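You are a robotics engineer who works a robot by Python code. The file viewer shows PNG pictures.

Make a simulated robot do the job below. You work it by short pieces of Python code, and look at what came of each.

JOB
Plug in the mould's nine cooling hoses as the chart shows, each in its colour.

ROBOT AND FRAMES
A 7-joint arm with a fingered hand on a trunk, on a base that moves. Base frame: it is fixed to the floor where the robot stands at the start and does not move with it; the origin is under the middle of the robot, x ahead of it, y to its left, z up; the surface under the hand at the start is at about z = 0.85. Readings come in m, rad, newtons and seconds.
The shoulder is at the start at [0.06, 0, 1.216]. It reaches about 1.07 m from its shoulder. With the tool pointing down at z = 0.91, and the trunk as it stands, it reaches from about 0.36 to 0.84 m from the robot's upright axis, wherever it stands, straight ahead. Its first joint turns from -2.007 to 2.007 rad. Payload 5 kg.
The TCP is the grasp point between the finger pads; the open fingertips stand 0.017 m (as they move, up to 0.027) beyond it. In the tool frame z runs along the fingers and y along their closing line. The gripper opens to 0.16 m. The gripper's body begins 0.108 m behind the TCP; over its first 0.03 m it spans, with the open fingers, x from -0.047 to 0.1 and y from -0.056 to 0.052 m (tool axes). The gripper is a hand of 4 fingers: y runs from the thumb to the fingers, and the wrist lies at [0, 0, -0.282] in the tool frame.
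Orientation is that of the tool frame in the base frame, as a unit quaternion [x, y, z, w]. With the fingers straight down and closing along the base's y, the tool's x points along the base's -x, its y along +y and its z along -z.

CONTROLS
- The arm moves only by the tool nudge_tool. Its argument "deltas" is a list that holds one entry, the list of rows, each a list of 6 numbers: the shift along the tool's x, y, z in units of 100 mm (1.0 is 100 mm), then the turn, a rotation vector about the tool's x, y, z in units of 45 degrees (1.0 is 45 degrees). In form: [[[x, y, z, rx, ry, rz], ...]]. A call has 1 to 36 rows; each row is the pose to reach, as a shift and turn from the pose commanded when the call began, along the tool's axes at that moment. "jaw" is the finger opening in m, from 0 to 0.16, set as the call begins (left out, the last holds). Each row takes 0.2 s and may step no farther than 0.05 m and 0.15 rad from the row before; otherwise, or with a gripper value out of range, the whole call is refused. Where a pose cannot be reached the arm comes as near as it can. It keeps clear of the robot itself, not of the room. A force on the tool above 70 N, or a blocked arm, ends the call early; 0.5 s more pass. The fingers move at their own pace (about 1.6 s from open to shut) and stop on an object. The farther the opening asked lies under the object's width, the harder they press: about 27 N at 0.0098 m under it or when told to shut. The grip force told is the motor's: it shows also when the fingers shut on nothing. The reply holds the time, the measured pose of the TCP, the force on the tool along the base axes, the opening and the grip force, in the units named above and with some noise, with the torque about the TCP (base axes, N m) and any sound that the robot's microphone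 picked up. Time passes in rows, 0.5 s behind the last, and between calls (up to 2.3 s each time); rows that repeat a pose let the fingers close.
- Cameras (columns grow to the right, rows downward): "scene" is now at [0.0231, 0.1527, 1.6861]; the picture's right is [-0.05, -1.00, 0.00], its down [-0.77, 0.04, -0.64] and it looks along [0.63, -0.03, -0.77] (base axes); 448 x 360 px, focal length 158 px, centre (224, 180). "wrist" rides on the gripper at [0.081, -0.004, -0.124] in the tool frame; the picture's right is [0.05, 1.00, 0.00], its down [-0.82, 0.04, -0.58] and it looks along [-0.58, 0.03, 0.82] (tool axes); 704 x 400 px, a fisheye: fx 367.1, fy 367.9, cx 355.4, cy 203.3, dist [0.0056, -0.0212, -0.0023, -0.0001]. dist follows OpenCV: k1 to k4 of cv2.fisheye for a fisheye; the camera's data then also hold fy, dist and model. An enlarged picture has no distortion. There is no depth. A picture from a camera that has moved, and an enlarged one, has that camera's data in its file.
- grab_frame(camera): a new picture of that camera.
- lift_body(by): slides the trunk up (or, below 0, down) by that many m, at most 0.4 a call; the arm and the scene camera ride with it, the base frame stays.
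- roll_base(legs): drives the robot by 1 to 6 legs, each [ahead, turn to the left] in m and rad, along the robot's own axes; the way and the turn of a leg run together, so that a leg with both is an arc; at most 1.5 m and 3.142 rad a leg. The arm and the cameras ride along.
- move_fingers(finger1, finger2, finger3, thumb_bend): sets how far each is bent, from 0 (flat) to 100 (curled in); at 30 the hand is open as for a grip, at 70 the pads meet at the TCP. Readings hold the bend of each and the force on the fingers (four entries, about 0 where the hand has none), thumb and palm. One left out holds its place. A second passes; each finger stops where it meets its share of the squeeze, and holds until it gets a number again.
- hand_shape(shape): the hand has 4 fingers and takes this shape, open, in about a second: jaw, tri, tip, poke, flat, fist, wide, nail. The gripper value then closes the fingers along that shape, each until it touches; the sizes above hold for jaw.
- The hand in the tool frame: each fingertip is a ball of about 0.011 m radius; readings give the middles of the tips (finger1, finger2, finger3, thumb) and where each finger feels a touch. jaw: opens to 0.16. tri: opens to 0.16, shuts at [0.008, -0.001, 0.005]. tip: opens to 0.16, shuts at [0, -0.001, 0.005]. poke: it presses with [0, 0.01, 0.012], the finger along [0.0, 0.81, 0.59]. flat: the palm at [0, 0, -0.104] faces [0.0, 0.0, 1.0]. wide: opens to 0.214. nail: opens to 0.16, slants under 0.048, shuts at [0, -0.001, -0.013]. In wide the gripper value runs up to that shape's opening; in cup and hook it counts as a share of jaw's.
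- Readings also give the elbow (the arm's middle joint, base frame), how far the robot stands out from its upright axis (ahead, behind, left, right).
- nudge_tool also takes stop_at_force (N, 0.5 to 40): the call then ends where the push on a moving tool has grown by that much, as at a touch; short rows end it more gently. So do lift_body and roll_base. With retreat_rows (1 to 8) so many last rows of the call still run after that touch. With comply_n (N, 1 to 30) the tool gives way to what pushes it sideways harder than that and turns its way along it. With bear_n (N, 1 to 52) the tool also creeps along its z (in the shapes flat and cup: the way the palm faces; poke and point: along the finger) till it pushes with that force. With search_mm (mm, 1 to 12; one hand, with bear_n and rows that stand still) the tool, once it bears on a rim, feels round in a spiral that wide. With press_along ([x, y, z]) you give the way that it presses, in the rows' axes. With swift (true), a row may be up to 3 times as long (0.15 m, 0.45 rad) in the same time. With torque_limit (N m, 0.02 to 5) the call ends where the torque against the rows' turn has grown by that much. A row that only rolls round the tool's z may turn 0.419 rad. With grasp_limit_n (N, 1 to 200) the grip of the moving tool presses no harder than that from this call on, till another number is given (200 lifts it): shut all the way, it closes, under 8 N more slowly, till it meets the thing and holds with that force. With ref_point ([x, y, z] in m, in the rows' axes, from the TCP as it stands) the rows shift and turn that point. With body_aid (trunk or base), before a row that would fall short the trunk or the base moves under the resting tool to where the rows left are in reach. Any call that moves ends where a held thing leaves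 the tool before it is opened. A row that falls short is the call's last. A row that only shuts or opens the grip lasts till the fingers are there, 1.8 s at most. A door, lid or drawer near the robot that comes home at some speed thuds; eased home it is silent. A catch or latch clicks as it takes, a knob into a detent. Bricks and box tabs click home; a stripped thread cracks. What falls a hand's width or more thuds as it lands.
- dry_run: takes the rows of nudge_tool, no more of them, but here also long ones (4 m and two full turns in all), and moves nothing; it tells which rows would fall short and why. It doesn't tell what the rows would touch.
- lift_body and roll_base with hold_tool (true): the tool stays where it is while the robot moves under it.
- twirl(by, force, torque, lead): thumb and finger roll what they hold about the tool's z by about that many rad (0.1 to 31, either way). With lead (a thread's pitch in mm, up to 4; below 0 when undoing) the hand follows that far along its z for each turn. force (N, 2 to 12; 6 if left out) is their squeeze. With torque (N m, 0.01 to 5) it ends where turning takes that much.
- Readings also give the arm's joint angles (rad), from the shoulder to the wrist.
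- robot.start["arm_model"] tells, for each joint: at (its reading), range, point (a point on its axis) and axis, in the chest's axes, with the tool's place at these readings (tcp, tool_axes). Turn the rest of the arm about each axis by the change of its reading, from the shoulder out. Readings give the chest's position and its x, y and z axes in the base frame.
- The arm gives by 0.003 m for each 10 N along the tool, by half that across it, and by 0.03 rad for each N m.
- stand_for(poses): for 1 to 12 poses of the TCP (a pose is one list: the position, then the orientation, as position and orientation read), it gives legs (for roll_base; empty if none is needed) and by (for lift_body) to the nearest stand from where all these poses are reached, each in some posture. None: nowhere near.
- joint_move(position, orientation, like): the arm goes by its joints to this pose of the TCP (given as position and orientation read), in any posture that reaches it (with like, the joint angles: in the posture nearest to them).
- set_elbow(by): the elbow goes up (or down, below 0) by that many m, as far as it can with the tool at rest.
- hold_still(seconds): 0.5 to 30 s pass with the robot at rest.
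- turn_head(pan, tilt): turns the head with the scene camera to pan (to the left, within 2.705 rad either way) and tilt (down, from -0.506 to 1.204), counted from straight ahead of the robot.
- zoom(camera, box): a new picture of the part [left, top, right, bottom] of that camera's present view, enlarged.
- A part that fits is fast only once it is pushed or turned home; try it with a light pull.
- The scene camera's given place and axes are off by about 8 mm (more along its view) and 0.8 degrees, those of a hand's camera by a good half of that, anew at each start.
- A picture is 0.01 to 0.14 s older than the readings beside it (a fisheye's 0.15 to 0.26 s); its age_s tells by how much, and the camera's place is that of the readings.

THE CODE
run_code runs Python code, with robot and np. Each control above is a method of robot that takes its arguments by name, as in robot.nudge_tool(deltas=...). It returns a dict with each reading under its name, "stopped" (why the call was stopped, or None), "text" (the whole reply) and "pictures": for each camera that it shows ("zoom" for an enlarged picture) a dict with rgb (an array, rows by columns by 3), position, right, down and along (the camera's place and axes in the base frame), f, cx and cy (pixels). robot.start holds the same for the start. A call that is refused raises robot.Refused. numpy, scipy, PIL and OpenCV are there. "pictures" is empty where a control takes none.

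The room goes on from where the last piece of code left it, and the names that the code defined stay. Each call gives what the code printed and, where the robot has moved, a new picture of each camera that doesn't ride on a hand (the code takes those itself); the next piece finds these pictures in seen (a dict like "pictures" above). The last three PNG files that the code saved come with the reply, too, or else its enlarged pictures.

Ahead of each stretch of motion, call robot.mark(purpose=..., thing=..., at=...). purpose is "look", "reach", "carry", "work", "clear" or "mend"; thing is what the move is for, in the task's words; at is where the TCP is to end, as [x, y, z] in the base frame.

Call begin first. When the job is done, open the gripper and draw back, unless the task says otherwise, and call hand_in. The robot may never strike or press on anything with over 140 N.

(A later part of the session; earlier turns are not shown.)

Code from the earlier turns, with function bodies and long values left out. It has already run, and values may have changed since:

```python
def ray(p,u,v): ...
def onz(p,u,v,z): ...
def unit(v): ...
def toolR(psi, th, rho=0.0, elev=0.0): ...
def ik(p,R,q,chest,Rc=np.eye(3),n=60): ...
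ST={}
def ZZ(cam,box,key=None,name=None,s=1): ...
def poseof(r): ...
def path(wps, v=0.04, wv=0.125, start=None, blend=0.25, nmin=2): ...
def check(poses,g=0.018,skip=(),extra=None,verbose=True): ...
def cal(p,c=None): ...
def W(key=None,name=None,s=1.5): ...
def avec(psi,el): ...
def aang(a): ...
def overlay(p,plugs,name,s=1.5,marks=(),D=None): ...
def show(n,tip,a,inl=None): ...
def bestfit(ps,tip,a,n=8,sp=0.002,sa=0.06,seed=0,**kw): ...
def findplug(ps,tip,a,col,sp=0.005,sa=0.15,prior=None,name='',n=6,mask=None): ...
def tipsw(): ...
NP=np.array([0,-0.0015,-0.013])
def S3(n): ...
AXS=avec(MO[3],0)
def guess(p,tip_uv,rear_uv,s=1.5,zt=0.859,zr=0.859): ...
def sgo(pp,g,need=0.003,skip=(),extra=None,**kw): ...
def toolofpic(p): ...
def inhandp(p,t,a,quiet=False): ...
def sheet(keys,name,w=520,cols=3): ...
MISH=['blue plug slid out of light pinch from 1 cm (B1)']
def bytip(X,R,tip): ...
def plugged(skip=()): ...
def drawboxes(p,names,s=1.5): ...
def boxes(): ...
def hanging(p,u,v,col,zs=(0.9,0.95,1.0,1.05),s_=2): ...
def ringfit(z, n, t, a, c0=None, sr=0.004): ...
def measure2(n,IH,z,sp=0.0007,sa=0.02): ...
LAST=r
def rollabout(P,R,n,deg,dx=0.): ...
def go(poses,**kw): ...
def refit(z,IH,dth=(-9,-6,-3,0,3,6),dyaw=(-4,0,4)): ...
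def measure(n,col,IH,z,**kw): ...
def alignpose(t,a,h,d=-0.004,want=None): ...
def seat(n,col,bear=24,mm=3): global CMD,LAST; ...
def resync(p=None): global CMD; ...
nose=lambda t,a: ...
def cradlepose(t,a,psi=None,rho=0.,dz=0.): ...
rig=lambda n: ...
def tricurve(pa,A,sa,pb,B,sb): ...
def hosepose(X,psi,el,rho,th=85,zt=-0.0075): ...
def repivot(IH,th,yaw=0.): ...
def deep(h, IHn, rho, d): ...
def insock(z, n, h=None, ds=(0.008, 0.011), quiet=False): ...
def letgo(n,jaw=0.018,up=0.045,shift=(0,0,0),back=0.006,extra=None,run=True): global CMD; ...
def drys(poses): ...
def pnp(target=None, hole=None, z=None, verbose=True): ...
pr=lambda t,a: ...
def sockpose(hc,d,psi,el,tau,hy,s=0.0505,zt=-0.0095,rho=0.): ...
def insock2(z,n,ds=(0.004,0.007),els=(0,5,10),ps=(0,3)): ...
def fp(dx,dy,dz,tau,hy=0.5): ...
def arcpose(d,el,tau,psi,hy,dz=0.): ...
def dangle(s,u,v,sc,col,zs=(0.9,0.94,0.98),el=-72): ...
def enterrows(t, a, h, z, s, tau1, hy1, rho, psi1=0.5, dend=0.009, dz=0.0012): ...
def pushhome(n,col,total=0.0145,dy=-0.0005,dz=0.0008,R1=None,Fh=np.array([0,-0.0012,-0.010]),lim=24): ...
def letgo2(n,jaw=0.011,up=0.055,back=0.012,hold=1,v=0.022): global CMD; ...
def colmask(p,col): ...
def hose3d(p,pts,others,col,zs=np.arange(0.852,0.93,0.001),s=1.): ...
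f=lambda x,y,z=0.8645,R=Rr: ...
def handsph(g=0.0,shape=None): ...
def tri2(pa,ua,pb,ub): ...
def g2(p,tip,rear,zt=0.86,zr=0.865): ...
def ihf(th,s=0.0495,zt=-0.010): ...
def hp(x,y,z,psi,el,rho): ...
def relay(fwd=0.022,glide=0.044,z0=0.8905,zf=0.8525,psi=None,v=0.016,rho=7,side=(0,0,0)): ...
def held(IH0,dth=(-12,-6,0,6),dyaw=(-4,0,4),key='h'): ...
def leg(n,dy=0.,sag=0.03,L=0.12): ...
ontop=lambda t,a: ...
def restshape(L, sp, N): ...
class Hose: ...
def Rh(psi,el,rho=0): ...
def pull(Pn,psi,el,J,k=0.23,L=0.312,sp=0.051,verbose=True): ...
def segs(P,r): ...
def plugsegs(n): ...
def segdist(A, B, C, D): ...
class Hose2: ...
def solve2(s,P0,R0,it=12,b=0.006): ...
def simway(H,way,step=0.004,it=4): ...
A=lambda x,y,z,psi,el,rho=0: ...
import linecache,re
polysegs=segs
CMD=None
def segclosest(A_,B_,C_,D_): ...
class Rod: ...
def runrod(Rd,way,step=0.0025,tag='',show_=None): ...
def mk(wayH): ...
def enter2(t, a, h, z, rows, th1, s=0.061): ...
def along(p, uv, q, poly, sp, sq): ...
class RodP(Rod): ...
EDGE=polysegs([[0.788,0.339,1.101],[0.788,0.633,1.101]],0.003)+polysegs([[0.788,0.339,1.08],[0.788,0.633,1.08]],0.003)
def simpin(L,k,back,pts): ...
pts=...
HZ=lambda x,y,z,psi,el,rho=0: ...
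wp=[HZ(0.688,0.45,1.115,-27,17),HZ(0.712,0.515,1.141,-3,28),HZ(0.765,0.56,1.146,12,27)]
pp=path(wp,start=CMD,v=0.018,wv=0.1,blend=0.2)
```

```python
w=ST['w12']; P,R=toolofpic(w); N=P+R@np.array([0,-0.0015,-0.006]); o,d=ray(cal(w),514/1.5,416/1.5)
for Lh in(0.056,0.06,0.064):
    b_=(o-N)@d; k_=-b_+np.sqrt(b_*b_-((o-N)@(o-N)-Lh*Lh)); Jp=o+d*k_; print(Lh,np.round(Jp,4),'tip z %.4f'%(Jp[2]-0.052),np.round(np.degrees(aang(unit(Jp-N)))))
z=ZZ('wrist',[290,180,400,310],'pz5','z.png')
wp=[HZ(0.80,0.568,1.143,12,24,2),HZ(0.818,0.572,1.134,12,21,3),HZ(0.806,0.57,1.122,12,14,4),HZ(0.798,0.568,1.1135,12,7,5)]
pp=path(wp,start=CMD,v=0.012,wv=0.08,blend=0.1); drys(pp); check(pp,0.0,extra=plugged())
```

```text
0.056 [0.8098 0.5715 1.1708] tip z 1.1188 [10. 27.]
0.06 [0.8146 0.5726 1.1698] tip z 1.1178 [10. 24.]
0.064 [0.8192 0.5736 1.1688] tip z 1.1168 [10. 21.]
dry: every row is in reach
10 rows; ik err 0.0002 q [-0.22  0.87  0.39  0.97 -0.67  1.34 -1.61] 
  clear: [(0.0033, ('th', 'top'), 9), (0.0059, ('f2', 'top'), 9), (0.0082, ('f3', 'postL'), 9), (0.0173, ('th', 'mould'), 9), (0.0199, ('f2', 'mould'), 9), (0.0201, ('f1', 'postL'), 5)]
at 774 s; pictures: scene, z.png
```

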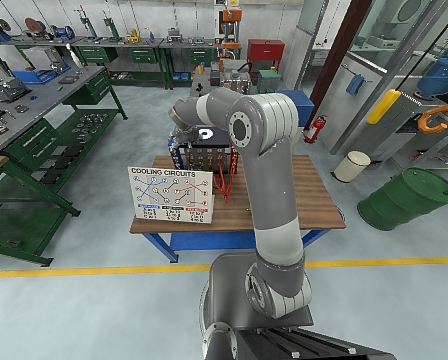

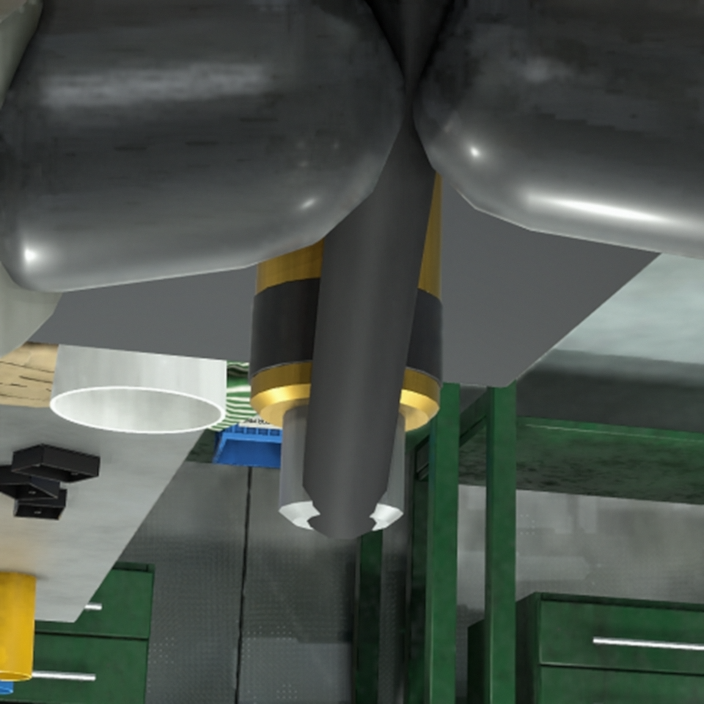

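```python
robot.mark(purpose='reach',thing='lay the black plug in line on the mould top, to grip it at the ferrule',at=[0.80,0.57,1.106])
wp=[HZ(0.802,0.568,1.144,12,25,2),HZ(0.823,0.573,1.137,12,22,3),HZ(0.807,0.57,1.131,12,20,4),HZ(0.802,0.569,1.121,12,13,4),HZ(0.799,0.568,1.1125,12,6,5)]
pp=path(wp,start=CMD,v=0.011,wv=0.08,blend=0.08)
r=sgo(pp,0.0,0.001,exact=True); tipsw()
w=W('w13','w.png',1.5); z=ZZ('wrist',[280,150,430,340],'pz6','z.png')
```

```text
12 rows; ik err 0.0002 q [-0.22  0.89  0.39  0.94 -0.67  1.38 -1.63] 
  clear: [(0.0023, ('th', 'top'), 11), (0.0049, ('f2', 'top'), 11), (0.0067, ('f3', 'postL'), 11), (0.0163, ('th', 'mould'), 11), (0.0189, ('f2', 'mould'), 11), (0.019, ('f1', 'postL'), 5)]
t 776.7 pos [0.7983, 0.5715, 1.1115] F [-0.8, -0.1, 7.1] T [-0.08, -0.12, 0.01] gap 0.0007 gf 27.5 q [-0.229, 0.878, 0.384, 0.948, -0.674, 1.374, -1.618] stopped None
  > touch: [-, -, -, [0.0084, -0.014, -0.0028]]
  > joints allow a turn about the tool's z of: [5.411, -1.396]
  err mm [-1.4  1.2  5.7] deg 0.81
[[0.0298, 0.0943, 0.0041], [0.0002, 0.0097, -0.0118], [-0.0296, 0.0948, 0.0049], [0.0015, -0.0134, -0.0146]] [0.0, 0.0, 0.0, 0.1, 6.0, 0.0] z [1.1096, 1.1238, 1.1198, 1.1244]
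at 777 s; pictures: scene, w.png, z.png
```

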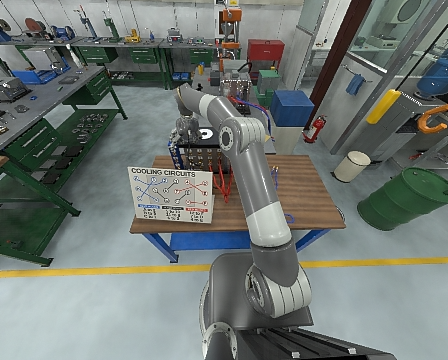

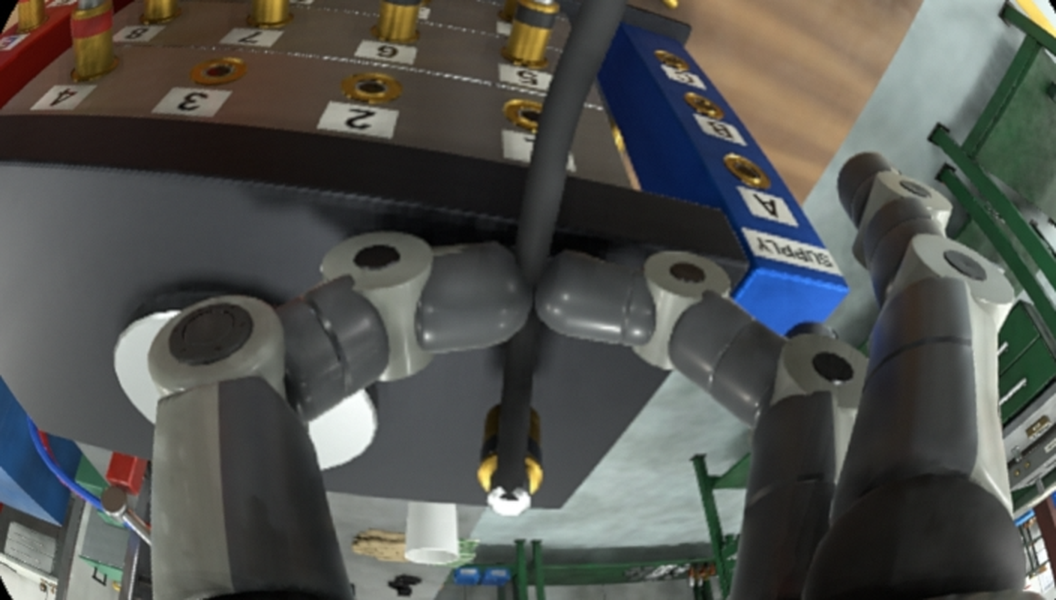

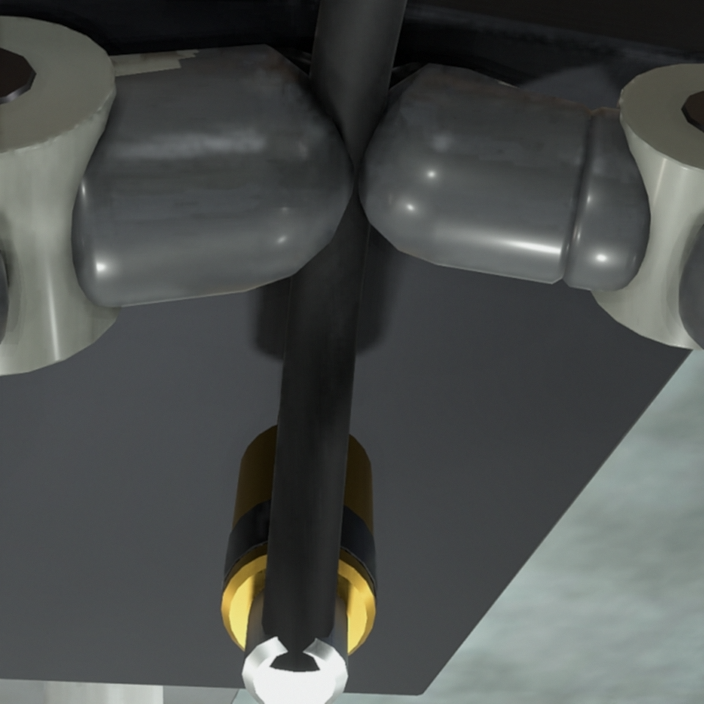

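```python
MISH.append('thumb touched the mould top (7 N)')
ZTOP=1.1105; w=ST['w13']; z=ZZ('wrist',[290,240,390,360],'pz7'); P,R=toolofpic(w); N=P+R@np.array([0,-0.0015,-0.006]); o,d=ray(cal(w),509/1.5,497/1.5)
b_=(o-N)@d; k_=-b_+np.sqrt(b_*b_-((o-N)@(o-N)-0.06**2)); Jp=o+d*k_; print('joint',np.round(Jp,4),np.round(np.degrees(aang(unit(Jp-N)))))
out=[]
for el in(-70,-80,-90,-100,-110,-120):
    a0=avec(np.radians(10),np.radians(el))
    try: out.append(bestfit([z],Jp+a0*0.052,a0,n=3,sp=0.001,sa=0.04,rmm=(2,1.2,1,.7,.5,.35)))
    except Exception as e: pass
out.sort(key=lambda o:-o[2])
for t,a,inl in out[:4]: print(np.round(t,4),np.round(a,2),inl,'joint',np.round(t-a*0.052,4))
overlay(z,[out[0][:2]],'o.png',1)
```

```text
joint [0.842  0.5741 1.1557] [ 5. 41.]
[0.8498 0.5801 1.1026] [ 0.06  0.09 -0.99] 25 joint [0.8466 0.5757 1.1543]
[0.8418 0.5777 1.1001] [-0.17  0.01 -0.98] 23 joint [0.8509 0.5771 1.1513]
[0.8679 0.5826 1.1092] [ 0.47  0.15 -0.87] 20 joint [0.8436 0.5749 1.1545]
[0.8181 0.5699 1.1119] [-0.66 -0.15 -0.74] 20 joint [0.8523 0.5776 1.1504]
at 777 s; pictures: o.png
```

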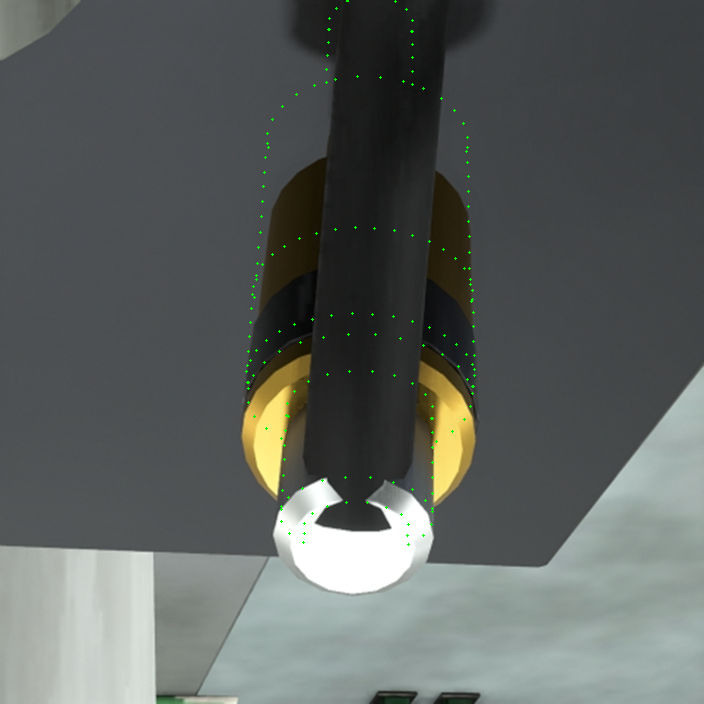

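```python
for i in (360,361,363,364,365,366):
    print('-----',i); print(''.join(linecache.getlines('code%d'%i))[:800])
sheet(['f1z','f2','f3','f4','f5'],'sh.png',w=420,cols=3)
```

```text
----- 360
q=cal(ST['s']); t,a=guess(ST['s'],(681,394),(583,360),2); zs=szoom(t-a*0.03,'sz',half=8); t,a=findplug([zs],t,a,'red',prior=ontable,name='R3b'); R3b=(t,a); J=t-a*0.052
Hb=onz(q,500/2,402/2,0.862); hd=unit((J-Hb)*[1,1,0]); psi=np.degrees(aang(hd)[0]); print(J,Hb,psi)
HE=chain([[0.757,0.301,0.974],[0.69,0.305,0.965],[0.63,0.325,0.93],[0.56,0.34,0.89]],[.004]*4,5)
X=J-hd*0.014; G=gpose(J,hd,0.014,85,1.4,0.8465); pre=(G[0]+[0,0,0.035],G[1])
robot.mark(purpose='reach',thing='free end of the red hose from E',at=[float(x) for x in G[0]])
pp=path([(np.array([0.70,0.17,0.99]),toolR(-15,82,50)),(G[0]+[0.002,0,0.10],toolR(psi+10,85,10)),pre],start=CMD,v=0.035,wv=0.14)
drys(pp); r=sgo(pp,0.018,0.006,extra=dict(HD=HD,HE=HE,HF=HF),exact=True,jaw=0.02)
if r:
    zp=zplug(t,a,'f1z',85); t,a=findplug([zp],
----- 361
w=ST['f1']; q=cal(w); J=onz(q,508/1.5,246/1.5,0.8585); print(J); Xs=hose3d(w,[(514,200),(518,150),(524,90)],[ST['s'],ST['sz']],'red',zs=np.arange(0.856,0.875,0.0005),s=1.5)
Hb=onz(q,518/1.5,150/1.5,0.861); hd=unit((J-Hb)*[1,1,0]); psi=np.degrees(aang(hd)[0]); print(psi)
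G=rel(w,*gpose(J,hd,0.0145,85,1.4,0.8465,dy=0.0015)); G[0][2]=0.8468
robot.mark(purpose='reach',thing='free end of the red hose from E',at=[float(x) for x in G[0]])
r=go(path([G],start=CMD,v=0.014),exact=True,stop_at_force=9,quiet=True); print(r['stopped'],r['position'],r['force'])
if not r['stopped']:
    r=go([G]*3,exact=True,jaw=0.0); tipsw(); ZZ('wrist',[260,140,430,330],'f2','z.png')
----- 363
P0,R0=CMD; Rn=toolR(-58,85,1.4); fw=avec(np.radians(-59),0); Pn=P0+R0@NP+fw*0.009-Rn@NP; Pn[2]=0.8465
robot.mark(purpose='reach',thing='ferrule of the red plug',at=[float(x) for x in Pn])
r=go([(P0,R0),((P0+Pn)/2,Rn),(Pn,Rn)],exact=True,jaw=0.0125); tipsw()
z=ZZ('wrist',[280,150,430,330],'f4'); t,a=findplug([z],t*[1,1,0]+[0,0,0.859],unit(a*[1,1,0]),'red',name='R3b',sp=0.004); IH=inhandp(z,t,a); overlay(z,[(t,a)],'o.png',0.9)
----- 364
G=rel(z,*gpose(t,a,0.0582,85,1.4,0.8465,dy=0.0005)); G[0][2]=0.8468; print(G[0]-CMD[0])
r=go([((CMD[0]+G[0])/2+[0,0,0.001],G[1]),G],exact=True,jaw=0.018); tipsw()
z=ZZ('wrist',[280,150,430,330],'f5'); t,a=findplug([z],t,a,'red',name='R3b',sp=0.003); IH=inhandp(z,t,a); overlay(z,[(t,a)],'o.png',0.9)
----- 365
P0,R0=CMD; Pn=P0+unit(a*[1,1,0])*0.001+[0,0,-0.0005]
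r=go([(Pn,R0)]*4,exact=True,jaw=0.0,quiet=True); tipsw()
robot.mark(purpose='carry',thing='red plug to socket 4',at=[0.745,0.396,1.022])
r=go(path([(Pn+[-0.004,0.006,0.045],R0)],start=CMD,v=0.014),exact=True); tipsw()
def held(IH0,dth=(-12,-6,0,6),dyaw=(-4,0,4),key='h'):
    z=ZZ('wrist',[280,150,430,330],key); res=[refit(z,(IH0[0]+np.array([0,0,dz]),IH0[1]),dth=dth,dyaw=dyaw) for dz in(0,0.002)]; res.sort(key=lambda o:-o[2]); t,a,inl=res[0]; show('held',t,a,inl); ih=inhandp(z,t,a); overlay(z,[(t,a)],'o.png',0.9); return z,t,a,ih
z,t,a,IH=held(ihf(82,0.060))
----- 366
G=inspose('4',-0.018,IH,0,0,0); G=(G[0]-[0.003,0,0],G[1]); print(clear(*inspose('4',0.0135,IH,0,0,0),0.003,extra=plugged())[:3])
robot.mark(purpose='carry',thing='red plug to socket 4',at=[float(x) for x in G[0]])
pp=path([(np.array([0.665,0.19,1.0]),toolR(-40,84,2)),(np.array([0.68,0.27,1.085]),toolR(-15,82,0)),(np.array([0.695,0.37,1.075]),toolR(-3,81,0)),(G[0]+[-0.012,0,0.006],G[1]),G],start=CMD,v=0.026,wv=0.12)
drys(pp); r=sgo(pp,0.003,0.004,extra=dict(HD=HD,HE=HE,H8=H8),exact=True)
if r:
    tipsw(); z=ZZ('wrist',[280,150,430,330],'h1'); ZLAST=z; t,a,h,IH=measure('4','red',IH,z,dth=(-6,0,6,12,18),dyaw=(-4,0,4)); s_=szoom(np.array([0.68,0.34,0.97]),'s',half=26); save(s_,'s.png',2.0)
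at 777 s; pictures: sh.png
```

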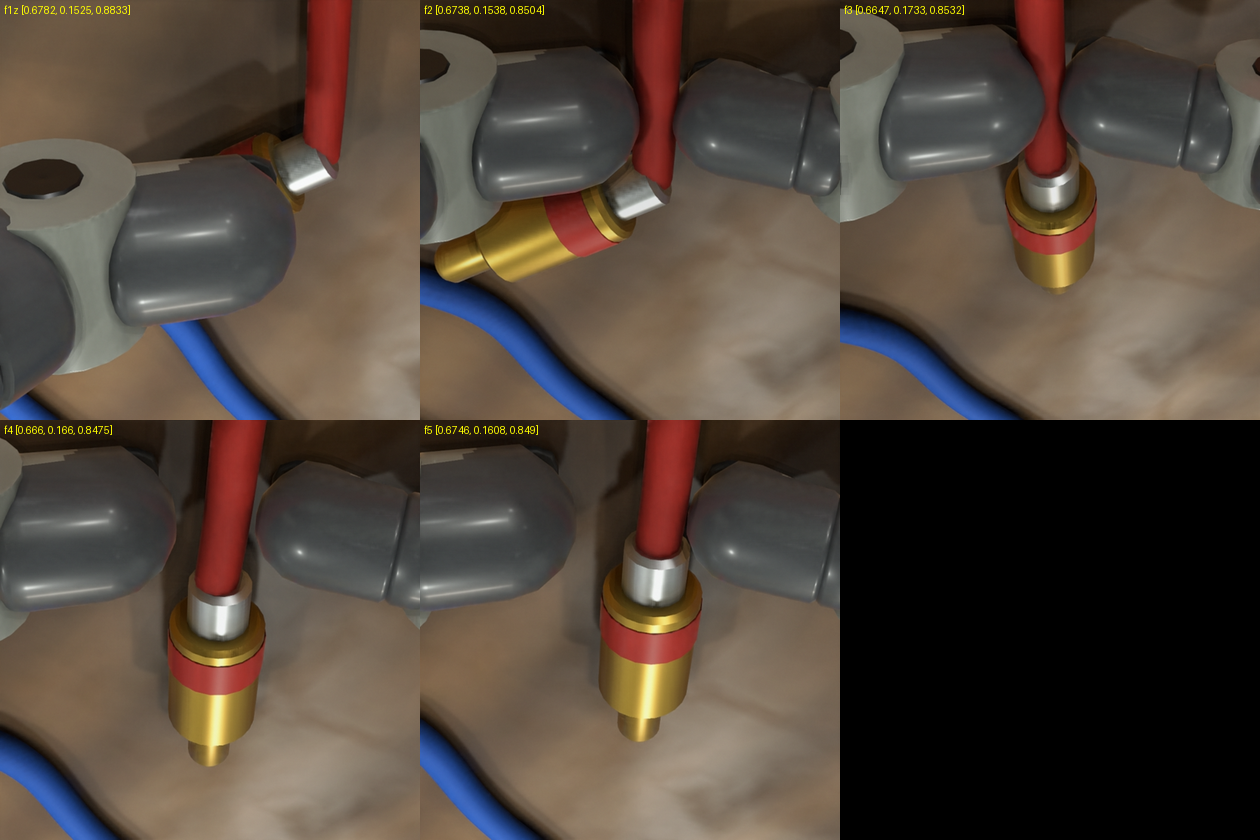

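```python
P0,R0=CMD; Pn=P0+[0.003,0.0005,0.002]
r=go([(Pn,R0)]*4,exact=True,jaw=0.005); tipsw()
w=W('w14','w.png',1.5); z=ZZ('wrist',[280,150,430,350],'pz8','z.png')
```

```text
t 777.6 pos [0.8001, 0.5731, 1.1116] F [-3.3, 1.1, 5.7] T [-0.1, 0.06, -0.09] gap 0.0069 gf 0.0 q [-0.236, 0.89, 0.38, 0.923, -0.679, 1.396, -1.625] stopped None
  > mean force: [-3.47, -0.4, 6.92]
  > touch: [-, -, -, [0.0083, -0.0159, -0.0034]]
  > joints allow a turn about the tool's z of: [5.236, -1.396]
  err mm [-2.6  2.3  3.8] deg 0.57
[[0.0306, 0.1236, -0.0141], [-0.0002, 0.0154, -0.0104], [-0.0295, 0.1237, -0.014], [-0.0003, -0.0158, -0.0152]] [0.0, 0.1, 0.1, 0.0, 6.9, 0.0] z [1.1302, 1.1231, 1.1407, 1.1253]
at 778 s; pictures: scene, w.png, z.png
```

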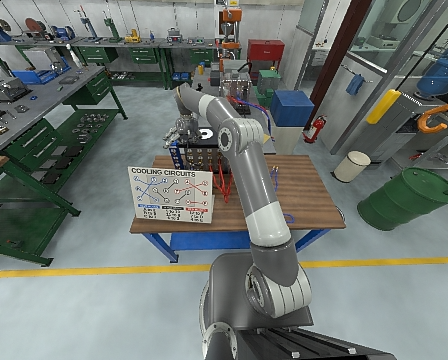

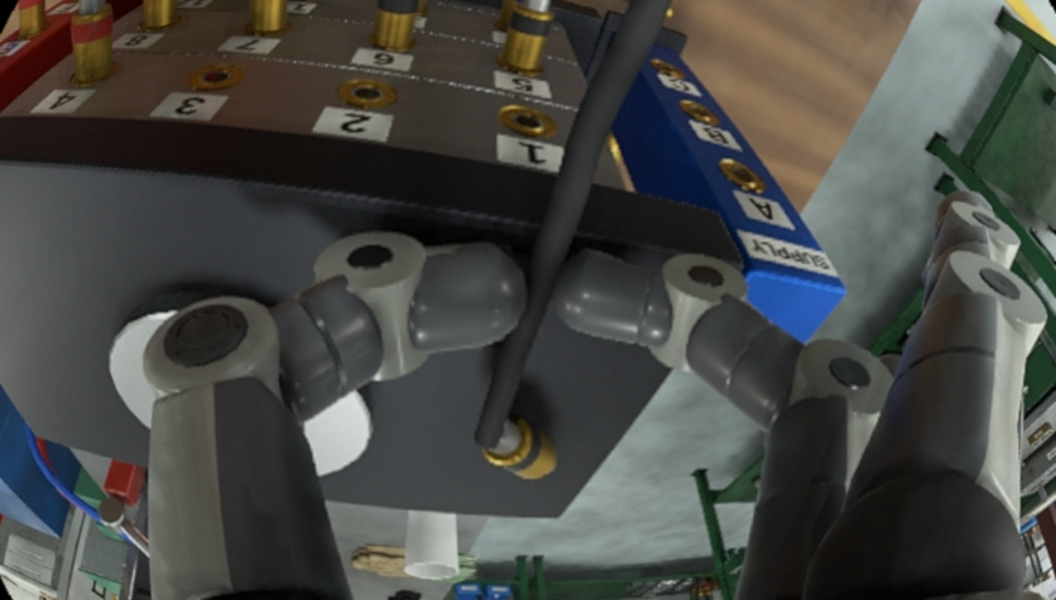

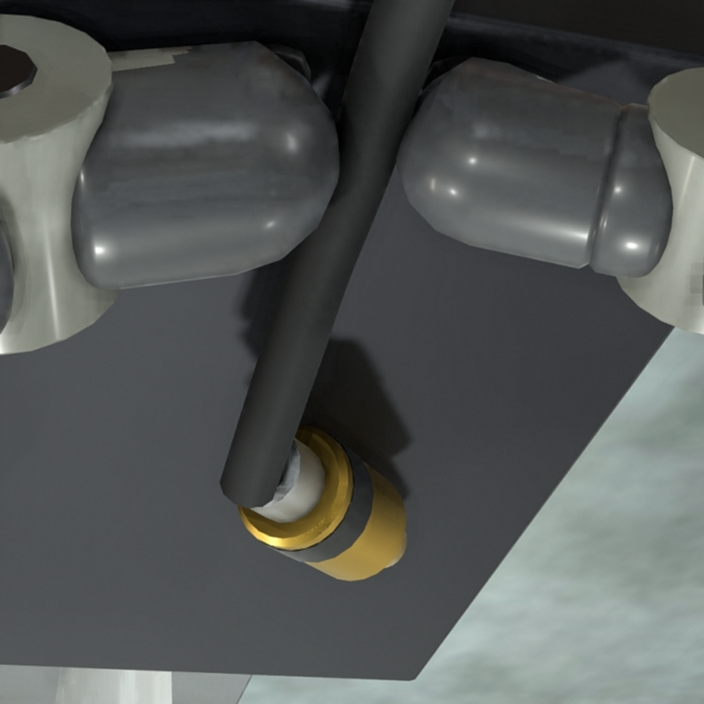

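```python
w=ST['w14']; q=cal(w); z=ZZ('wrist',[295,245,395,345],'pz9'); out=[]
o,d=ray(q,492/1.5,437/1.5)
for zj in(1.128,1.135,1.142):
    Jp=o+d*(zj-o[2])/d[2]; el=-np.arcsin((zj-ZTOP-0.004)/0.052)
    for ps in(30,40,50):
        a0=avec(np.radians(ps),el)
        try: out.append(bestfit([z],Jp+a0*0.052,a0,n=2,sp=0.001,sa=0.04,rmm=(2,1.2,1,.7,.5,.35)))
        except Exception as e: pass
out.sort(key=lambda o:-o[2])
for t,a,inl in out[:3]: show('Y',t,a,inl); print('   joint',np.round(t-a*0.052,4))
t,a,_=out[0]; overlay(z,[(t,a)],'o.png',1)
w3=ST['w3']; q3=cal(w3)
pts=np.array([onz(q3,u/1.5,v/1.5,ZTOP+0.008)[:2] for u,v in((338,238),(352,208),(390,189),(430,185),(480,196),(520,218))]+[onz(q,u/1.5,v/1.5,ZTOP+0.008)[:2] for u,v in((371,430),(352,462),(320,474),(110,365),(125,328))])
c=np.linalg.lstsq(np.c_[2*pts,np.ones(len(pts))],(pts**2).sum(1),rcond=None)[0]; print('ring',c[:2],np.sqrt(c[2]+c[0]**2+c[1]**2))
print('left edge',[np.round(onz(q,u/1.5,v/1.5,ZTOP),3) for u,v in((560,516),(620,430),(670,372))])
print('front edge',[np.round(onz(q3,u/1.5,v/1.5,ZTOP),3) for u,v in((140,75),(450,95),(787,168))])
```

```text
Y tip [0.8941 0.6051 1.1169] psi 38.4 el -12.3 inl 79
   joint [0.8543 0.5736 1.128 ]
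Y tip [0.8941 0.6051 1.1169] psi 38.4 el -12.3 inl 79
   joint [0.8543 0.5736 1.128 ]
Y tip [0.894  0.6051 1.1169] psi 38.4 el -12.3 inl 79
   joint [0.8542 0.5736 1.128 ]
ring [0.8779 0.485 ] 0.050537277690711487
left edge [array([0.962, 0.633, 1.11 ]), array([0.875, 0.63 , 1.11 ]), array([0.836, 0.633, 1.11 ])]
front edge [array([0.787, 0.341, 1.11 ]), array([0.787, 0.483, 1.11 ]), array([0.787, 0.632, 1.11 ])]
at 778 s; pictures: o.png
```

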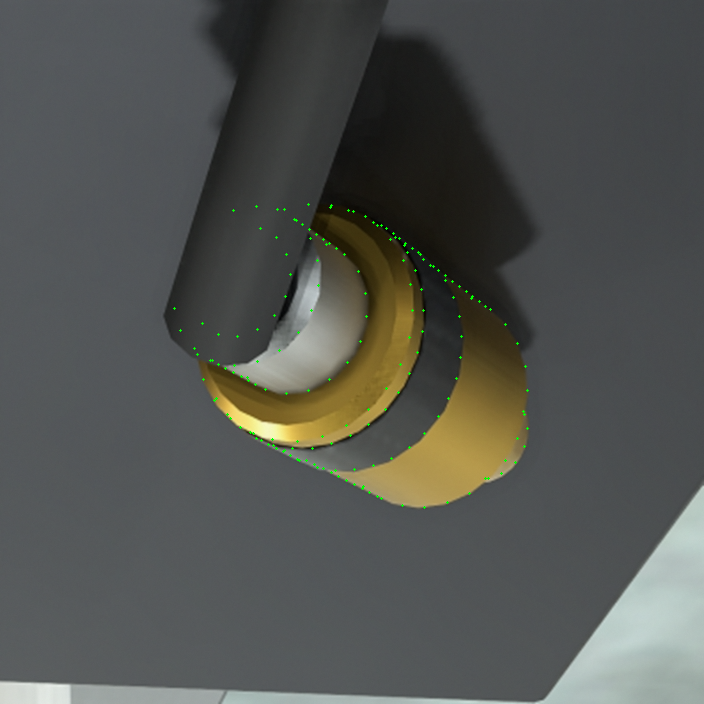

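```python
_boxes1=boxes
def boxes():
    B=_boxes1(); c,Rm,hh=B['top']; B['top']=(c+[0.001,0,0.0033],Rm,hh+[0,0,0.0033])
    for k in('postL','postR'): c,Rm,hh=B[k]; B[k]=(c+[0,0,0.003],Rm,hh+[0,0,0.003])
    return B
RING=np.array([[0.878+0.046*np.cos(f),0.485+0.046*np.sin(f),1.1145,0.005] for f in np.linspace(0,2*np.pi,60)])
P0,R0=CMD; err=poseof(LAST)[0]-P0; err[2]=0; print(err)
def TP(x,y,z,psi,th=85,rho=2): R=toolR(psi,th,rho); P=np.array([x,y,0])-R@NP-err*[0.6,1,0]; P[2]=z; return P,R
N0=poseof(LAST)[0]+R0@NP; print('nails',np.round(N0,4))
pp=[TP(N0[0]+0.001,N0[1],1.1125,10,82,4),TP(N0[0]+0.003,N0[1]+0.001,1.1155,8,84,3)]+[TP(N0[0]+d,N0[1]+0.001+d*0.25,1.1158,6) for d in(0.008,0.015,0.022,0.028,0.032)]
r=sgo(pp,0.005,-0.003,extra=dict(ring=RING),exact=True); tipsw()
w=W('w15','w.png',1.5); z=ZZ('wrist',[280,150,430,350],'pz10','z.png')
```

```text
[-0.0026  0.0023  0.    ]
nails [0.7985 0.5701 1.1242]
7 rows; ik err 0.0111 q [-0.35  1.16  0.38  0.37 -0.92  1.84 -1.77] 
  clear: [(-0.0015, ('f1', 'postL'), 6), (0.0027, ('th', 'top'), 0), (0.0032, ('f3', 'postL'), 2), (0.0051, ('f2', 'top'), 0), (0.0104, ('th', 'ring'), 6), (0.0202, ('f1', 'top'), 4)]
t 779.4 pos [0.8237, 0.5787, 1.1151] F [-0.7, -0.7, -1.3] T [0.03, 0.03, 0.0] gap 0.0055 gf 1.9 q [-0.403, 1.237, 0.115, 0.199, -0.749, 1.967, -1.881] stopped None
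  > out of reach, approached as far as the arm can: row 6 (row 6: the arm is stretched; short by 0.003 m and 0.0 rad)
  > joints allow a turn about the tool's z of: [4.887, -1.222]
  err mm [-9.3 -0.1 -0.7] deg 0.24
[[0.0296, 0.1094, -0.0041], [0.0004, 0.0139, -0.0114], [-0.03, 0.1113, -0.0041], [-0.0006, -0.0147, -0.0143]] [0.1, 0.1, 0.0, 0.1, 0.0, 0.0] z [1.1204, 1.1269, 1.1258, 1.1289]
at 780 s; pictures: scene, w.png, z.png
```

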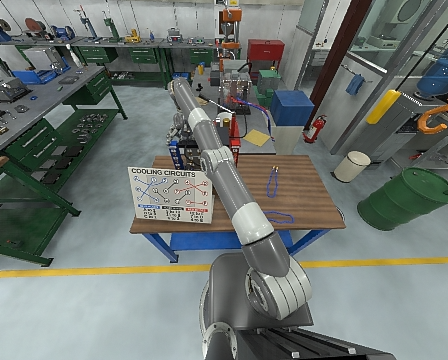

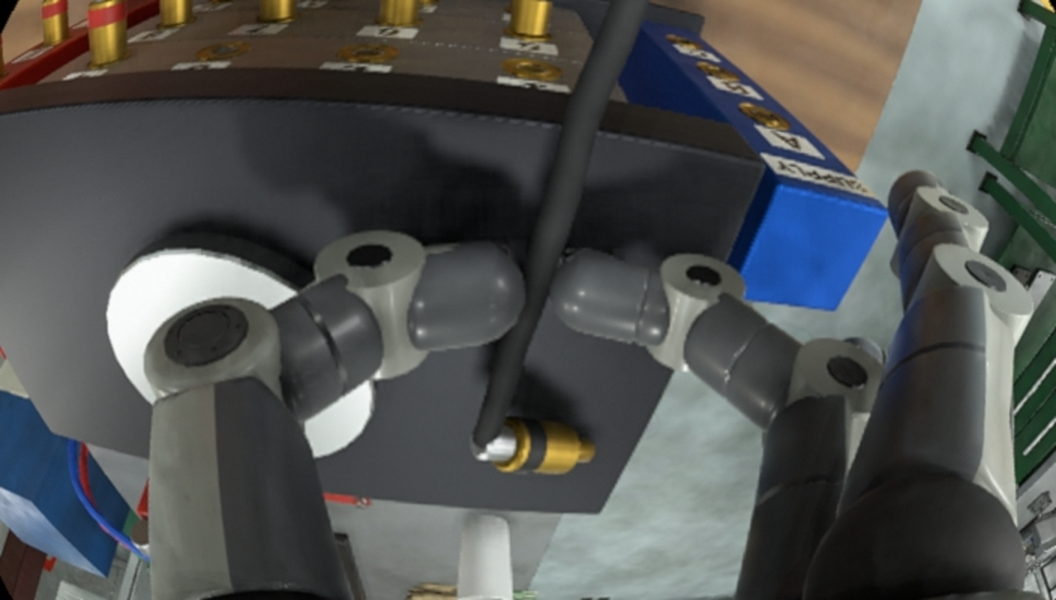

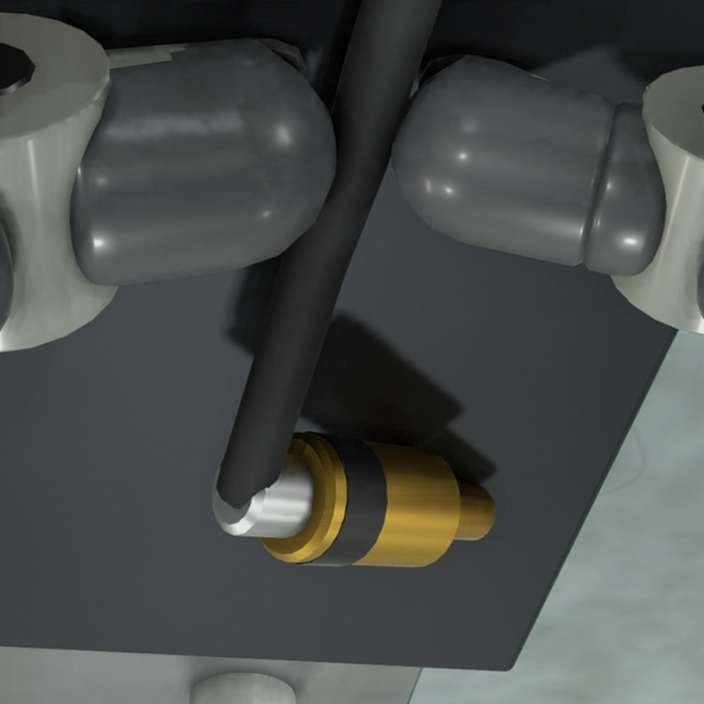

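```python
CMD=None; P0,R0=poseof(LAST); N0=P0+R0@NP; print(np.round(N0,4)); err=np.array([-0.002,0.002,0])
pp=[TP(N0[0]-0.004,N0[1],1.115,5),TP(N0[0]-0.011,N0[1]+0.001,1.114,4,84),TP(N0[0]-0.018,N0[1]+0.002,1.113,3,83),TP(N0[0]-0.024,N0[1]+0.003,1.112,2,82),TP(N0[0]-0.028,N0[1]+0.003,1.111,2,82)]
robot.mark(purpose='reach',thing='ferrule of the black plug, on the mould top',at=[0.82,0.585,1.11])
r=sgo(pp,0.005,-0.004,extra=dict(ring=RING)); tipsw(); z=ZZ('wrist',[280,150,430,350],'pz11','z.png')
P,R=poseof(LAST); print('nails',np.round(P+R@NP,4))
```

```text
[0.8227 0.5766 1.128 ]
5 rows; ik err 0.0245 q [-0.44  1.32  0.1   0.03 -0.85  2.1  -1.87] 
  clear: [(0.0, ('f3', 'postL'), 4), (0.0017, ('th', 'top'), 4), (0.0032, ('f2', 'top'), 4), (0.0055, ('f1', 'postL'), 0), (0.0158, ('th', 'ring'), 0), (0.0207, ('f1', 'top'), 0)]
t 781.0 pos [0.7975, 0.5789, 1.1108] F [-0.7, -0.1, 0.7] T [-0.01, -0.01, -0.02] gap 0.006 gf 2.1 q [-0.316, 0.935, 0.312, 0.817, -0.747, 1.525, -1.48] stopped None
  > touch: [-, [0.0065, 0.0075, -0.0005], -, -]
  > joints allow a turn about the tool's z of: [4.887, -1.571]
  err mm [-0.2 -0.7 -0.2] deg 0.64
[[0.0304, 0.1161, -0.0075], [0.0004, 0.0139, -0.0114], [-0.0304, 0.1161, -0.0085], [-0.0006, -0.0147, -0.0143]] [0.1, 0.8, 0.1, 0.0, 0.1, 0.0] z [1.1172, 1.1224, 1.1267, 1.1246]
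nails [0.7957 0.577  1.1236]
at 781 s; pictures: scene, z.png
```

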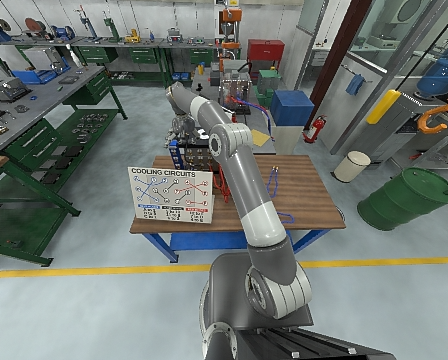

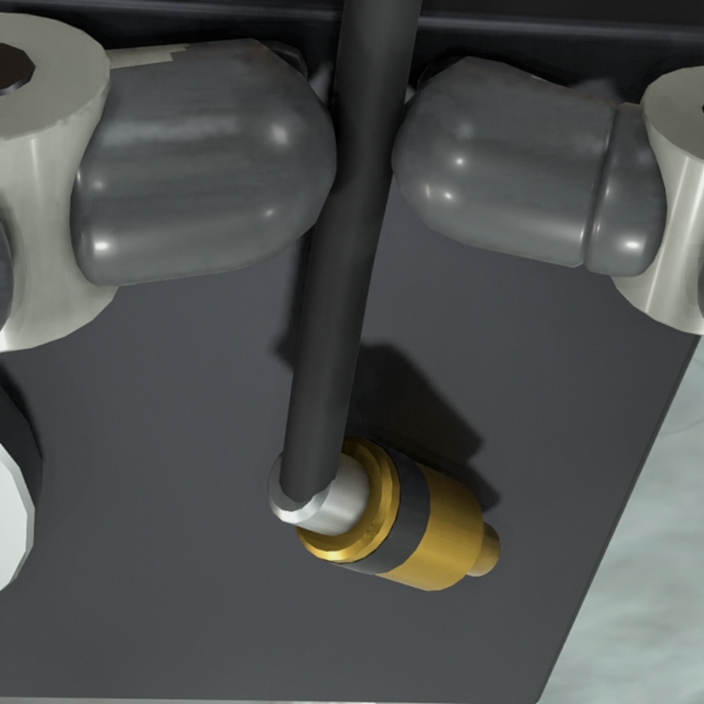

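```python
P0,R0=CMD; Pn=P0+[0.001,0,-0.001]
r=go([(Pn,R0)]*3,exact=True,jaw=0.0095); tipsw(); z=ZZ('wrist',[280,150,430,350],'pz12','z.png')
```

```text
t 782.2 pos [0.7977, 0.5797, 1.1113] F [-0.9, -0.1, 1.9] T [-0.02, -0.02, -0.01] gap 0.0095 gf 0.0 q [-0.319, 0.942, 0.311, 0.805, -0.749, 1.531, -1.485] stopped None
  > mean force: [-0.53, 0.02, 1.66]
  > touch: [-, -, -, [0.0081, -0.0075, -0.0017]]
  > joints allow a turn about the tool's z of: [4.887, -1.571]
  err mm [-1.   0.1  1.3] deg 0.49
[[0.0301, 0.1196, -0.0103], [-0.0009, 0.0153, -0.0124], [-0.0297, 0.1243, -0.0149], [0.0003, -0.0167, -0.0148]] [0.0, 0.2, 0.1, 0.0, 1.5, 0.1] z [1.1206, 1.1241, 1.1337, 1.1254]
at 782 s; pictures: scene, z.png
```

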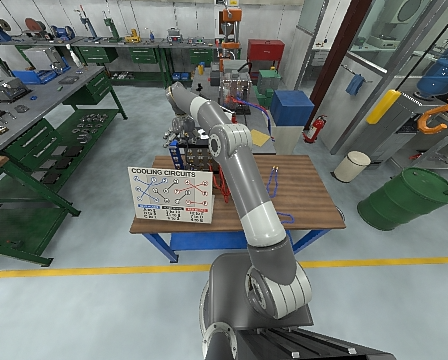

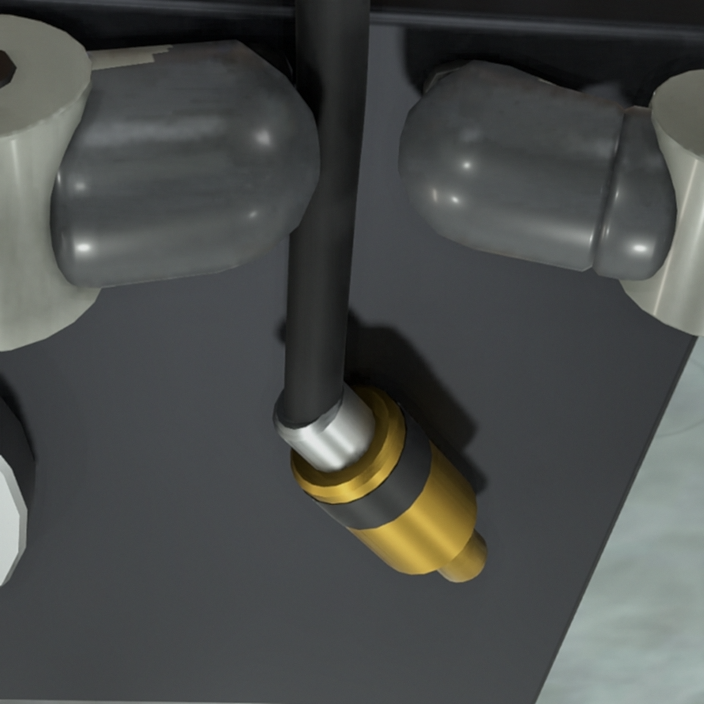

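```python
ontop=lambda t,a:[(t[2]-a[2]*.028-ZTOP-.009)/.0012,a[2]/.05]
z=ZZ('wrist',[280,150,430,350],'pz13'); z0=ST['pz12']
t0,a0=guess(z0,(470,570),(308,415),s=1,zt=ZTOP+.009,zr=ZTOP+.009); t0=onz(cal(z0),308,415,ZTOP+.009)+a0*0.052
t1,a1=findplug([z0],t0,a0,'black',prior=ontop,name='before'); t,a=findplug([z],t1,a1,'black',prior=ontop,name='now',sp=0.008); overlay(z,[(t,a)],'o.png',1)
P,R=poseof(LAST); print('joint',np.round(t-a*0.052,4),'nails',np.round(P+R@NP,4))
for x,th in((0.825,82),(0.835,82),(0.835,79),(0.842,78)): drys([TP(x,0.582,1.111,10,th)]); print(ik(*TP(x,0.582,1.111,10,th),np.array(LAST['joint angles']),np.array(LAST['chest position']),np.array(LAST['chest axes']).T)[:2])
print(LAST['chest position'],LAST['trunk travel left (down, up)'])
```

```text
len 0.05250564285264451
before tip [0.8876 0.6066 1.1214] psi 34.4 el -0.4 inl (102, 564)
now tip [0.8866 0.6066 1.1216] psi 34.4 el -0.5 inl (105, 516)
joint [0.8437 0.5772 1.1221] nails [0.7959 0.5778 1.1241]
dry: every row is in reach
(array([-0.3414,  1.0972,  0.3083,  0.5058, -0.8016,  1.6983, -1.7614]), np.float64(7.338212304234728e-05))
dry: every row is in reach
(array([-0.3787,  1.2177,  0.2715,  0.2596, -0.8482,  1.8524, -1.8738]), np.float64(0.00019247438424080377))
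dry: every row is in reach
(array([-0.3261,  1.0657,  0.3216,  0.5766, -0.782 ,  1.5879, -1.7002]), np.float64(2.2188316928238612e-05))
dry: every row is in reach
(array([-0.3279,  1.0787,  0.3203,  0.5533, -0.7838,  1.5785, -1.7007]), np.float64(3.121145136083137e-05))
[0.0442, 0.2518, 1.2133] [-0.821, 0.169]
at 782 s; pictures: scene, o.png
```

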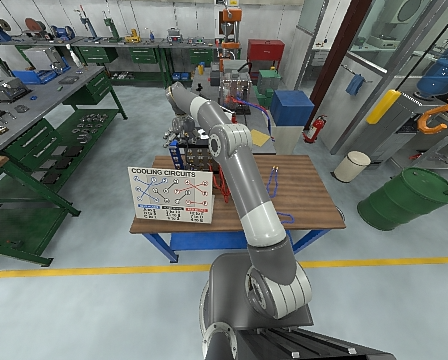

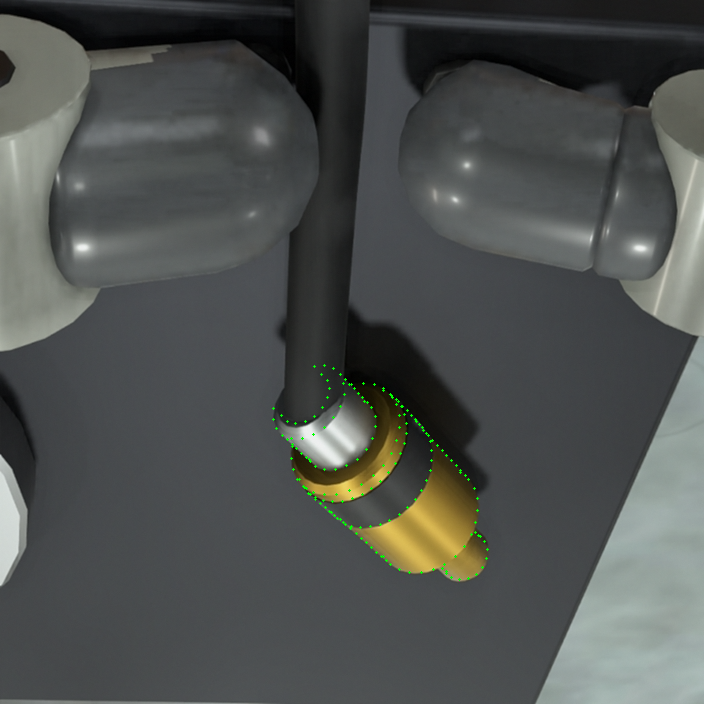

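```python
err=np.array([-0.001,0.0,0]); Jn=t-a*0.052
xs=np.linspace(0.7959,Jn[0]-0.0145,7)[1:]
pp=[TP(x,0.5772,1.1118,1,81.5) for x in xs[:-1]]+[TP(xs[-1],0.5768,1.1095,1,81.5)]; drys(pp)
r=sgo(pp,0.0095,-0.004,extra=dict(ring=RING),exact=True); tipsw()
z=ZZ('wrist',[280,150,430,350],'pz14'); t,a=findplug([z],t,a,'black',prior=ontop,name='Y',sp=0.006); overlay(z,[(t,a)],'o.png',1)
P,R=poseof(LAST); print('joint',np.round(t-a*0.052,4),'nails',np.round(P+R@NP,4))
```

```text
dry: every row is in reach
6 rows; ik err 0.0001 q [-0.35  1.1   0.28  0.5  -0.8   1.69 -1.6 ] 
  clear: [(-0.0101, ('f1', 'postL'), 5), (0.0002, ('th', 'top'), 5), (0.0011, ('f3', 'postL'), 0), (0.0018, ('f2', 'top'), 5), (0.0087, ('th', 'ring'), 5), (0.0208, ('th', 'mould'), 5)]
NOT RUN
[[0.0301, 0.1196, -0.0103], [-0.0009, 0.0153, -0.0124], [-0.0297, 0.1243, -0.0149], [0.0003, -0.0167, -0.0148]] [0.0, 0.2, 0.1, 0.0, 1.5, 0.1] z [1.1206, 1.1241, 1.1337, 1.1254]
Y tip [0.8866 0.6066 1.1216] psi 34.4 el -0.5 inl (106, 446)
joint [0.8437 0.5772 1.1221] nails [0.7959 0.5778 1.1241]
at 782 s; pictures: scene, o.png
```

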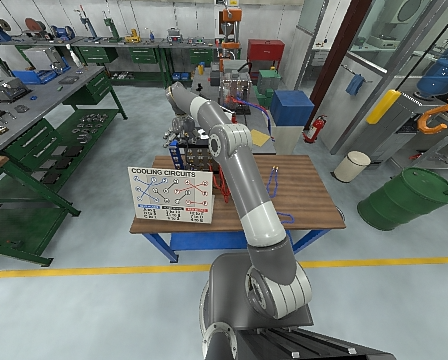

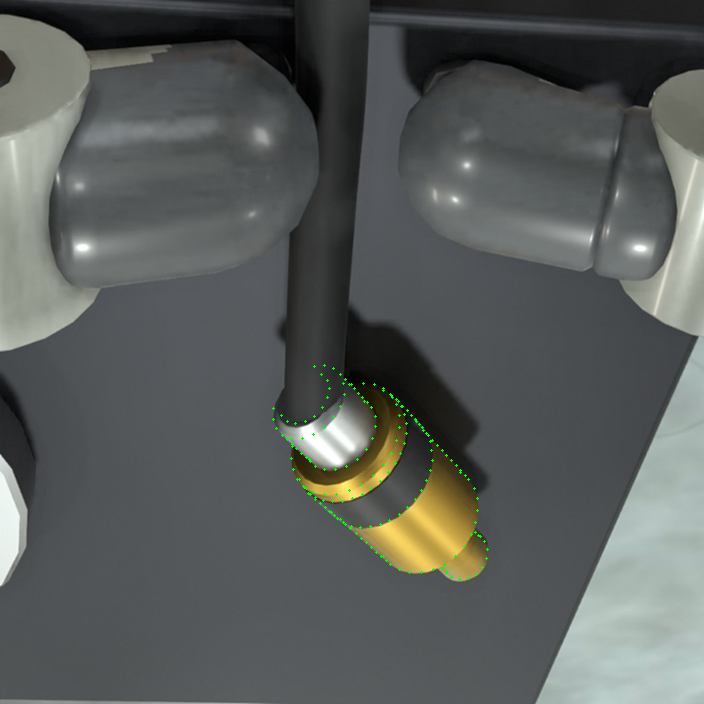

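```python
r=sgo(pp,0.0121,-0.004,extra=dict(ring=RING),exact=True); tipsw()
z=ZZ('wrist',[280,150,430,350],'pz14'); t,a=findplug([z],t,a,'black',prior=ontop,name='Y',sp=0.006); overlay(z,[(t,a)],'o.png',1)
P,R=poseof(LAST); print('joint',np.round(t-a*0.052,4),'nails',np.round(P+R@NP,4))
```

```text
6 rows; ik err 0.0001 q [-0.35  1.1   0.28  0.5  -0.8   1.69 -1.6 ] 
  clear: [(0.0001, ('th', 'top'), 5), (0.0018, ('f2', 'top'), 5), (0.0078, ('th', 'ring'), 5), (0.011, ('f1', 'postL'), 5), (0.0207, ('th', 'mould'), 5), (0.022, ('f3', 'postL'), 0)]
t 784.1 pos [0.8311, 0.5791, 1.1121] F [-2.2, -1.2, 5.3] T [0.0, 0.01, 0.0] gap 0.0106 gf 0.1 q [-0.358, 1.094, 0.269, 0.504, -0.798, 1.695, -1.599] stopped None
  > touch: [-, [-0.004, 0.0075, -0.0085], -, [0.0028, -0.0079, -0.005]]
  > joints allow a turn about the tool's z of: [4.712, -1.396]
  err mm [-0.6  0.3  2.6] deg 0.46
[[0.0296, 0.1232, -0.0157], [-0.0005, 0.0166, -0.0118], [-0.0297, 0.1243, -0.0149], [0.0004, -0.018, -0.0136]] [0.0, 1.8, 0.1, 0.1, 4.9, 0.0] z [1.1268, 1.1243, 1.1349, 1.125]
Y tip [0.8744 0.5704 1.1233] psi -41.6 el 2.7 inl (12, 381)
joint [0.8356 0.6049 1.1209] nails [0.8292 0.5772 1.1249]
at 784 s; pictures: scene, o.png
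```

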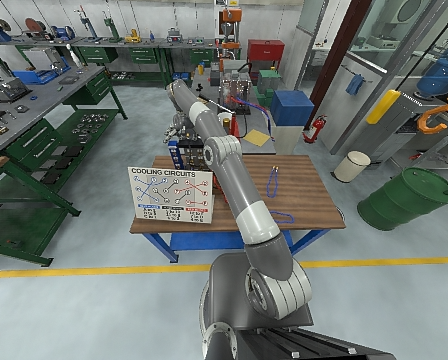

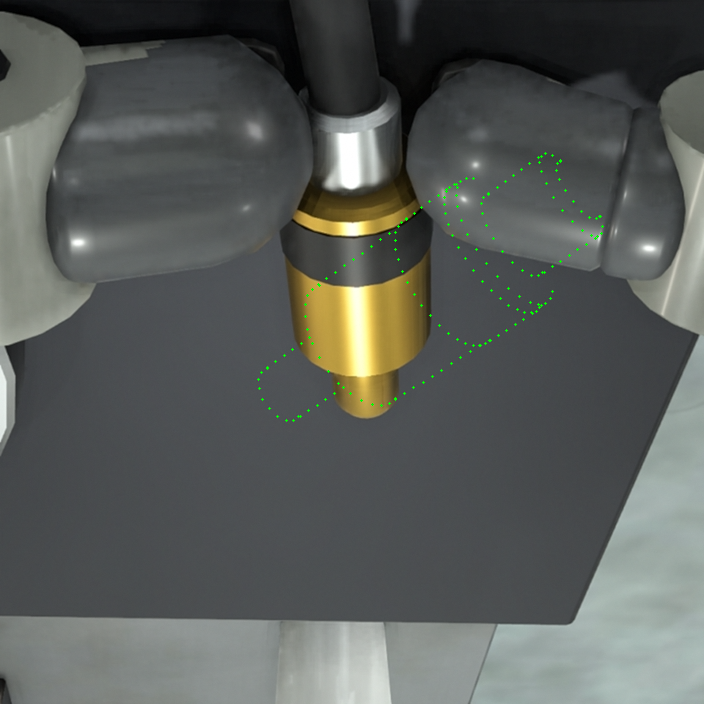

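```python
z=ST['pz14']; t,a,inl=refit(z,ihf(82,0.049,-0.009),dth=(-6,0,6),dyaw=(0,4,8)); show('Y',t,a,inl); IHc=inhandp(z,t,a); overlay(z,[(t,a)],'o.png',1); print('joint',np.round(t-a*0.052,4))
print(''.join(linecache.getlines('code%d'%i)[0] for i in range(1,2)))
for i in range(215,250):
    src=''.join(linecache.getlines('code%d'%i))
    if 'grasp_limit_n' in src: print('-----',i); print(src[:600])
```

```text
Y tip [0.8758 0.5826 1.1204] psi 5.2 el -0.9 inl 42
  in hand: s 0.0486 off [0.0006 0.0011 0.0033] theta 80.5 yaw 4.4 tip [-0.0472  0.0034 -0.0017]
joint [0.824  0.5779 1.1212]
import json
at 784 s; pictures: o.png
```

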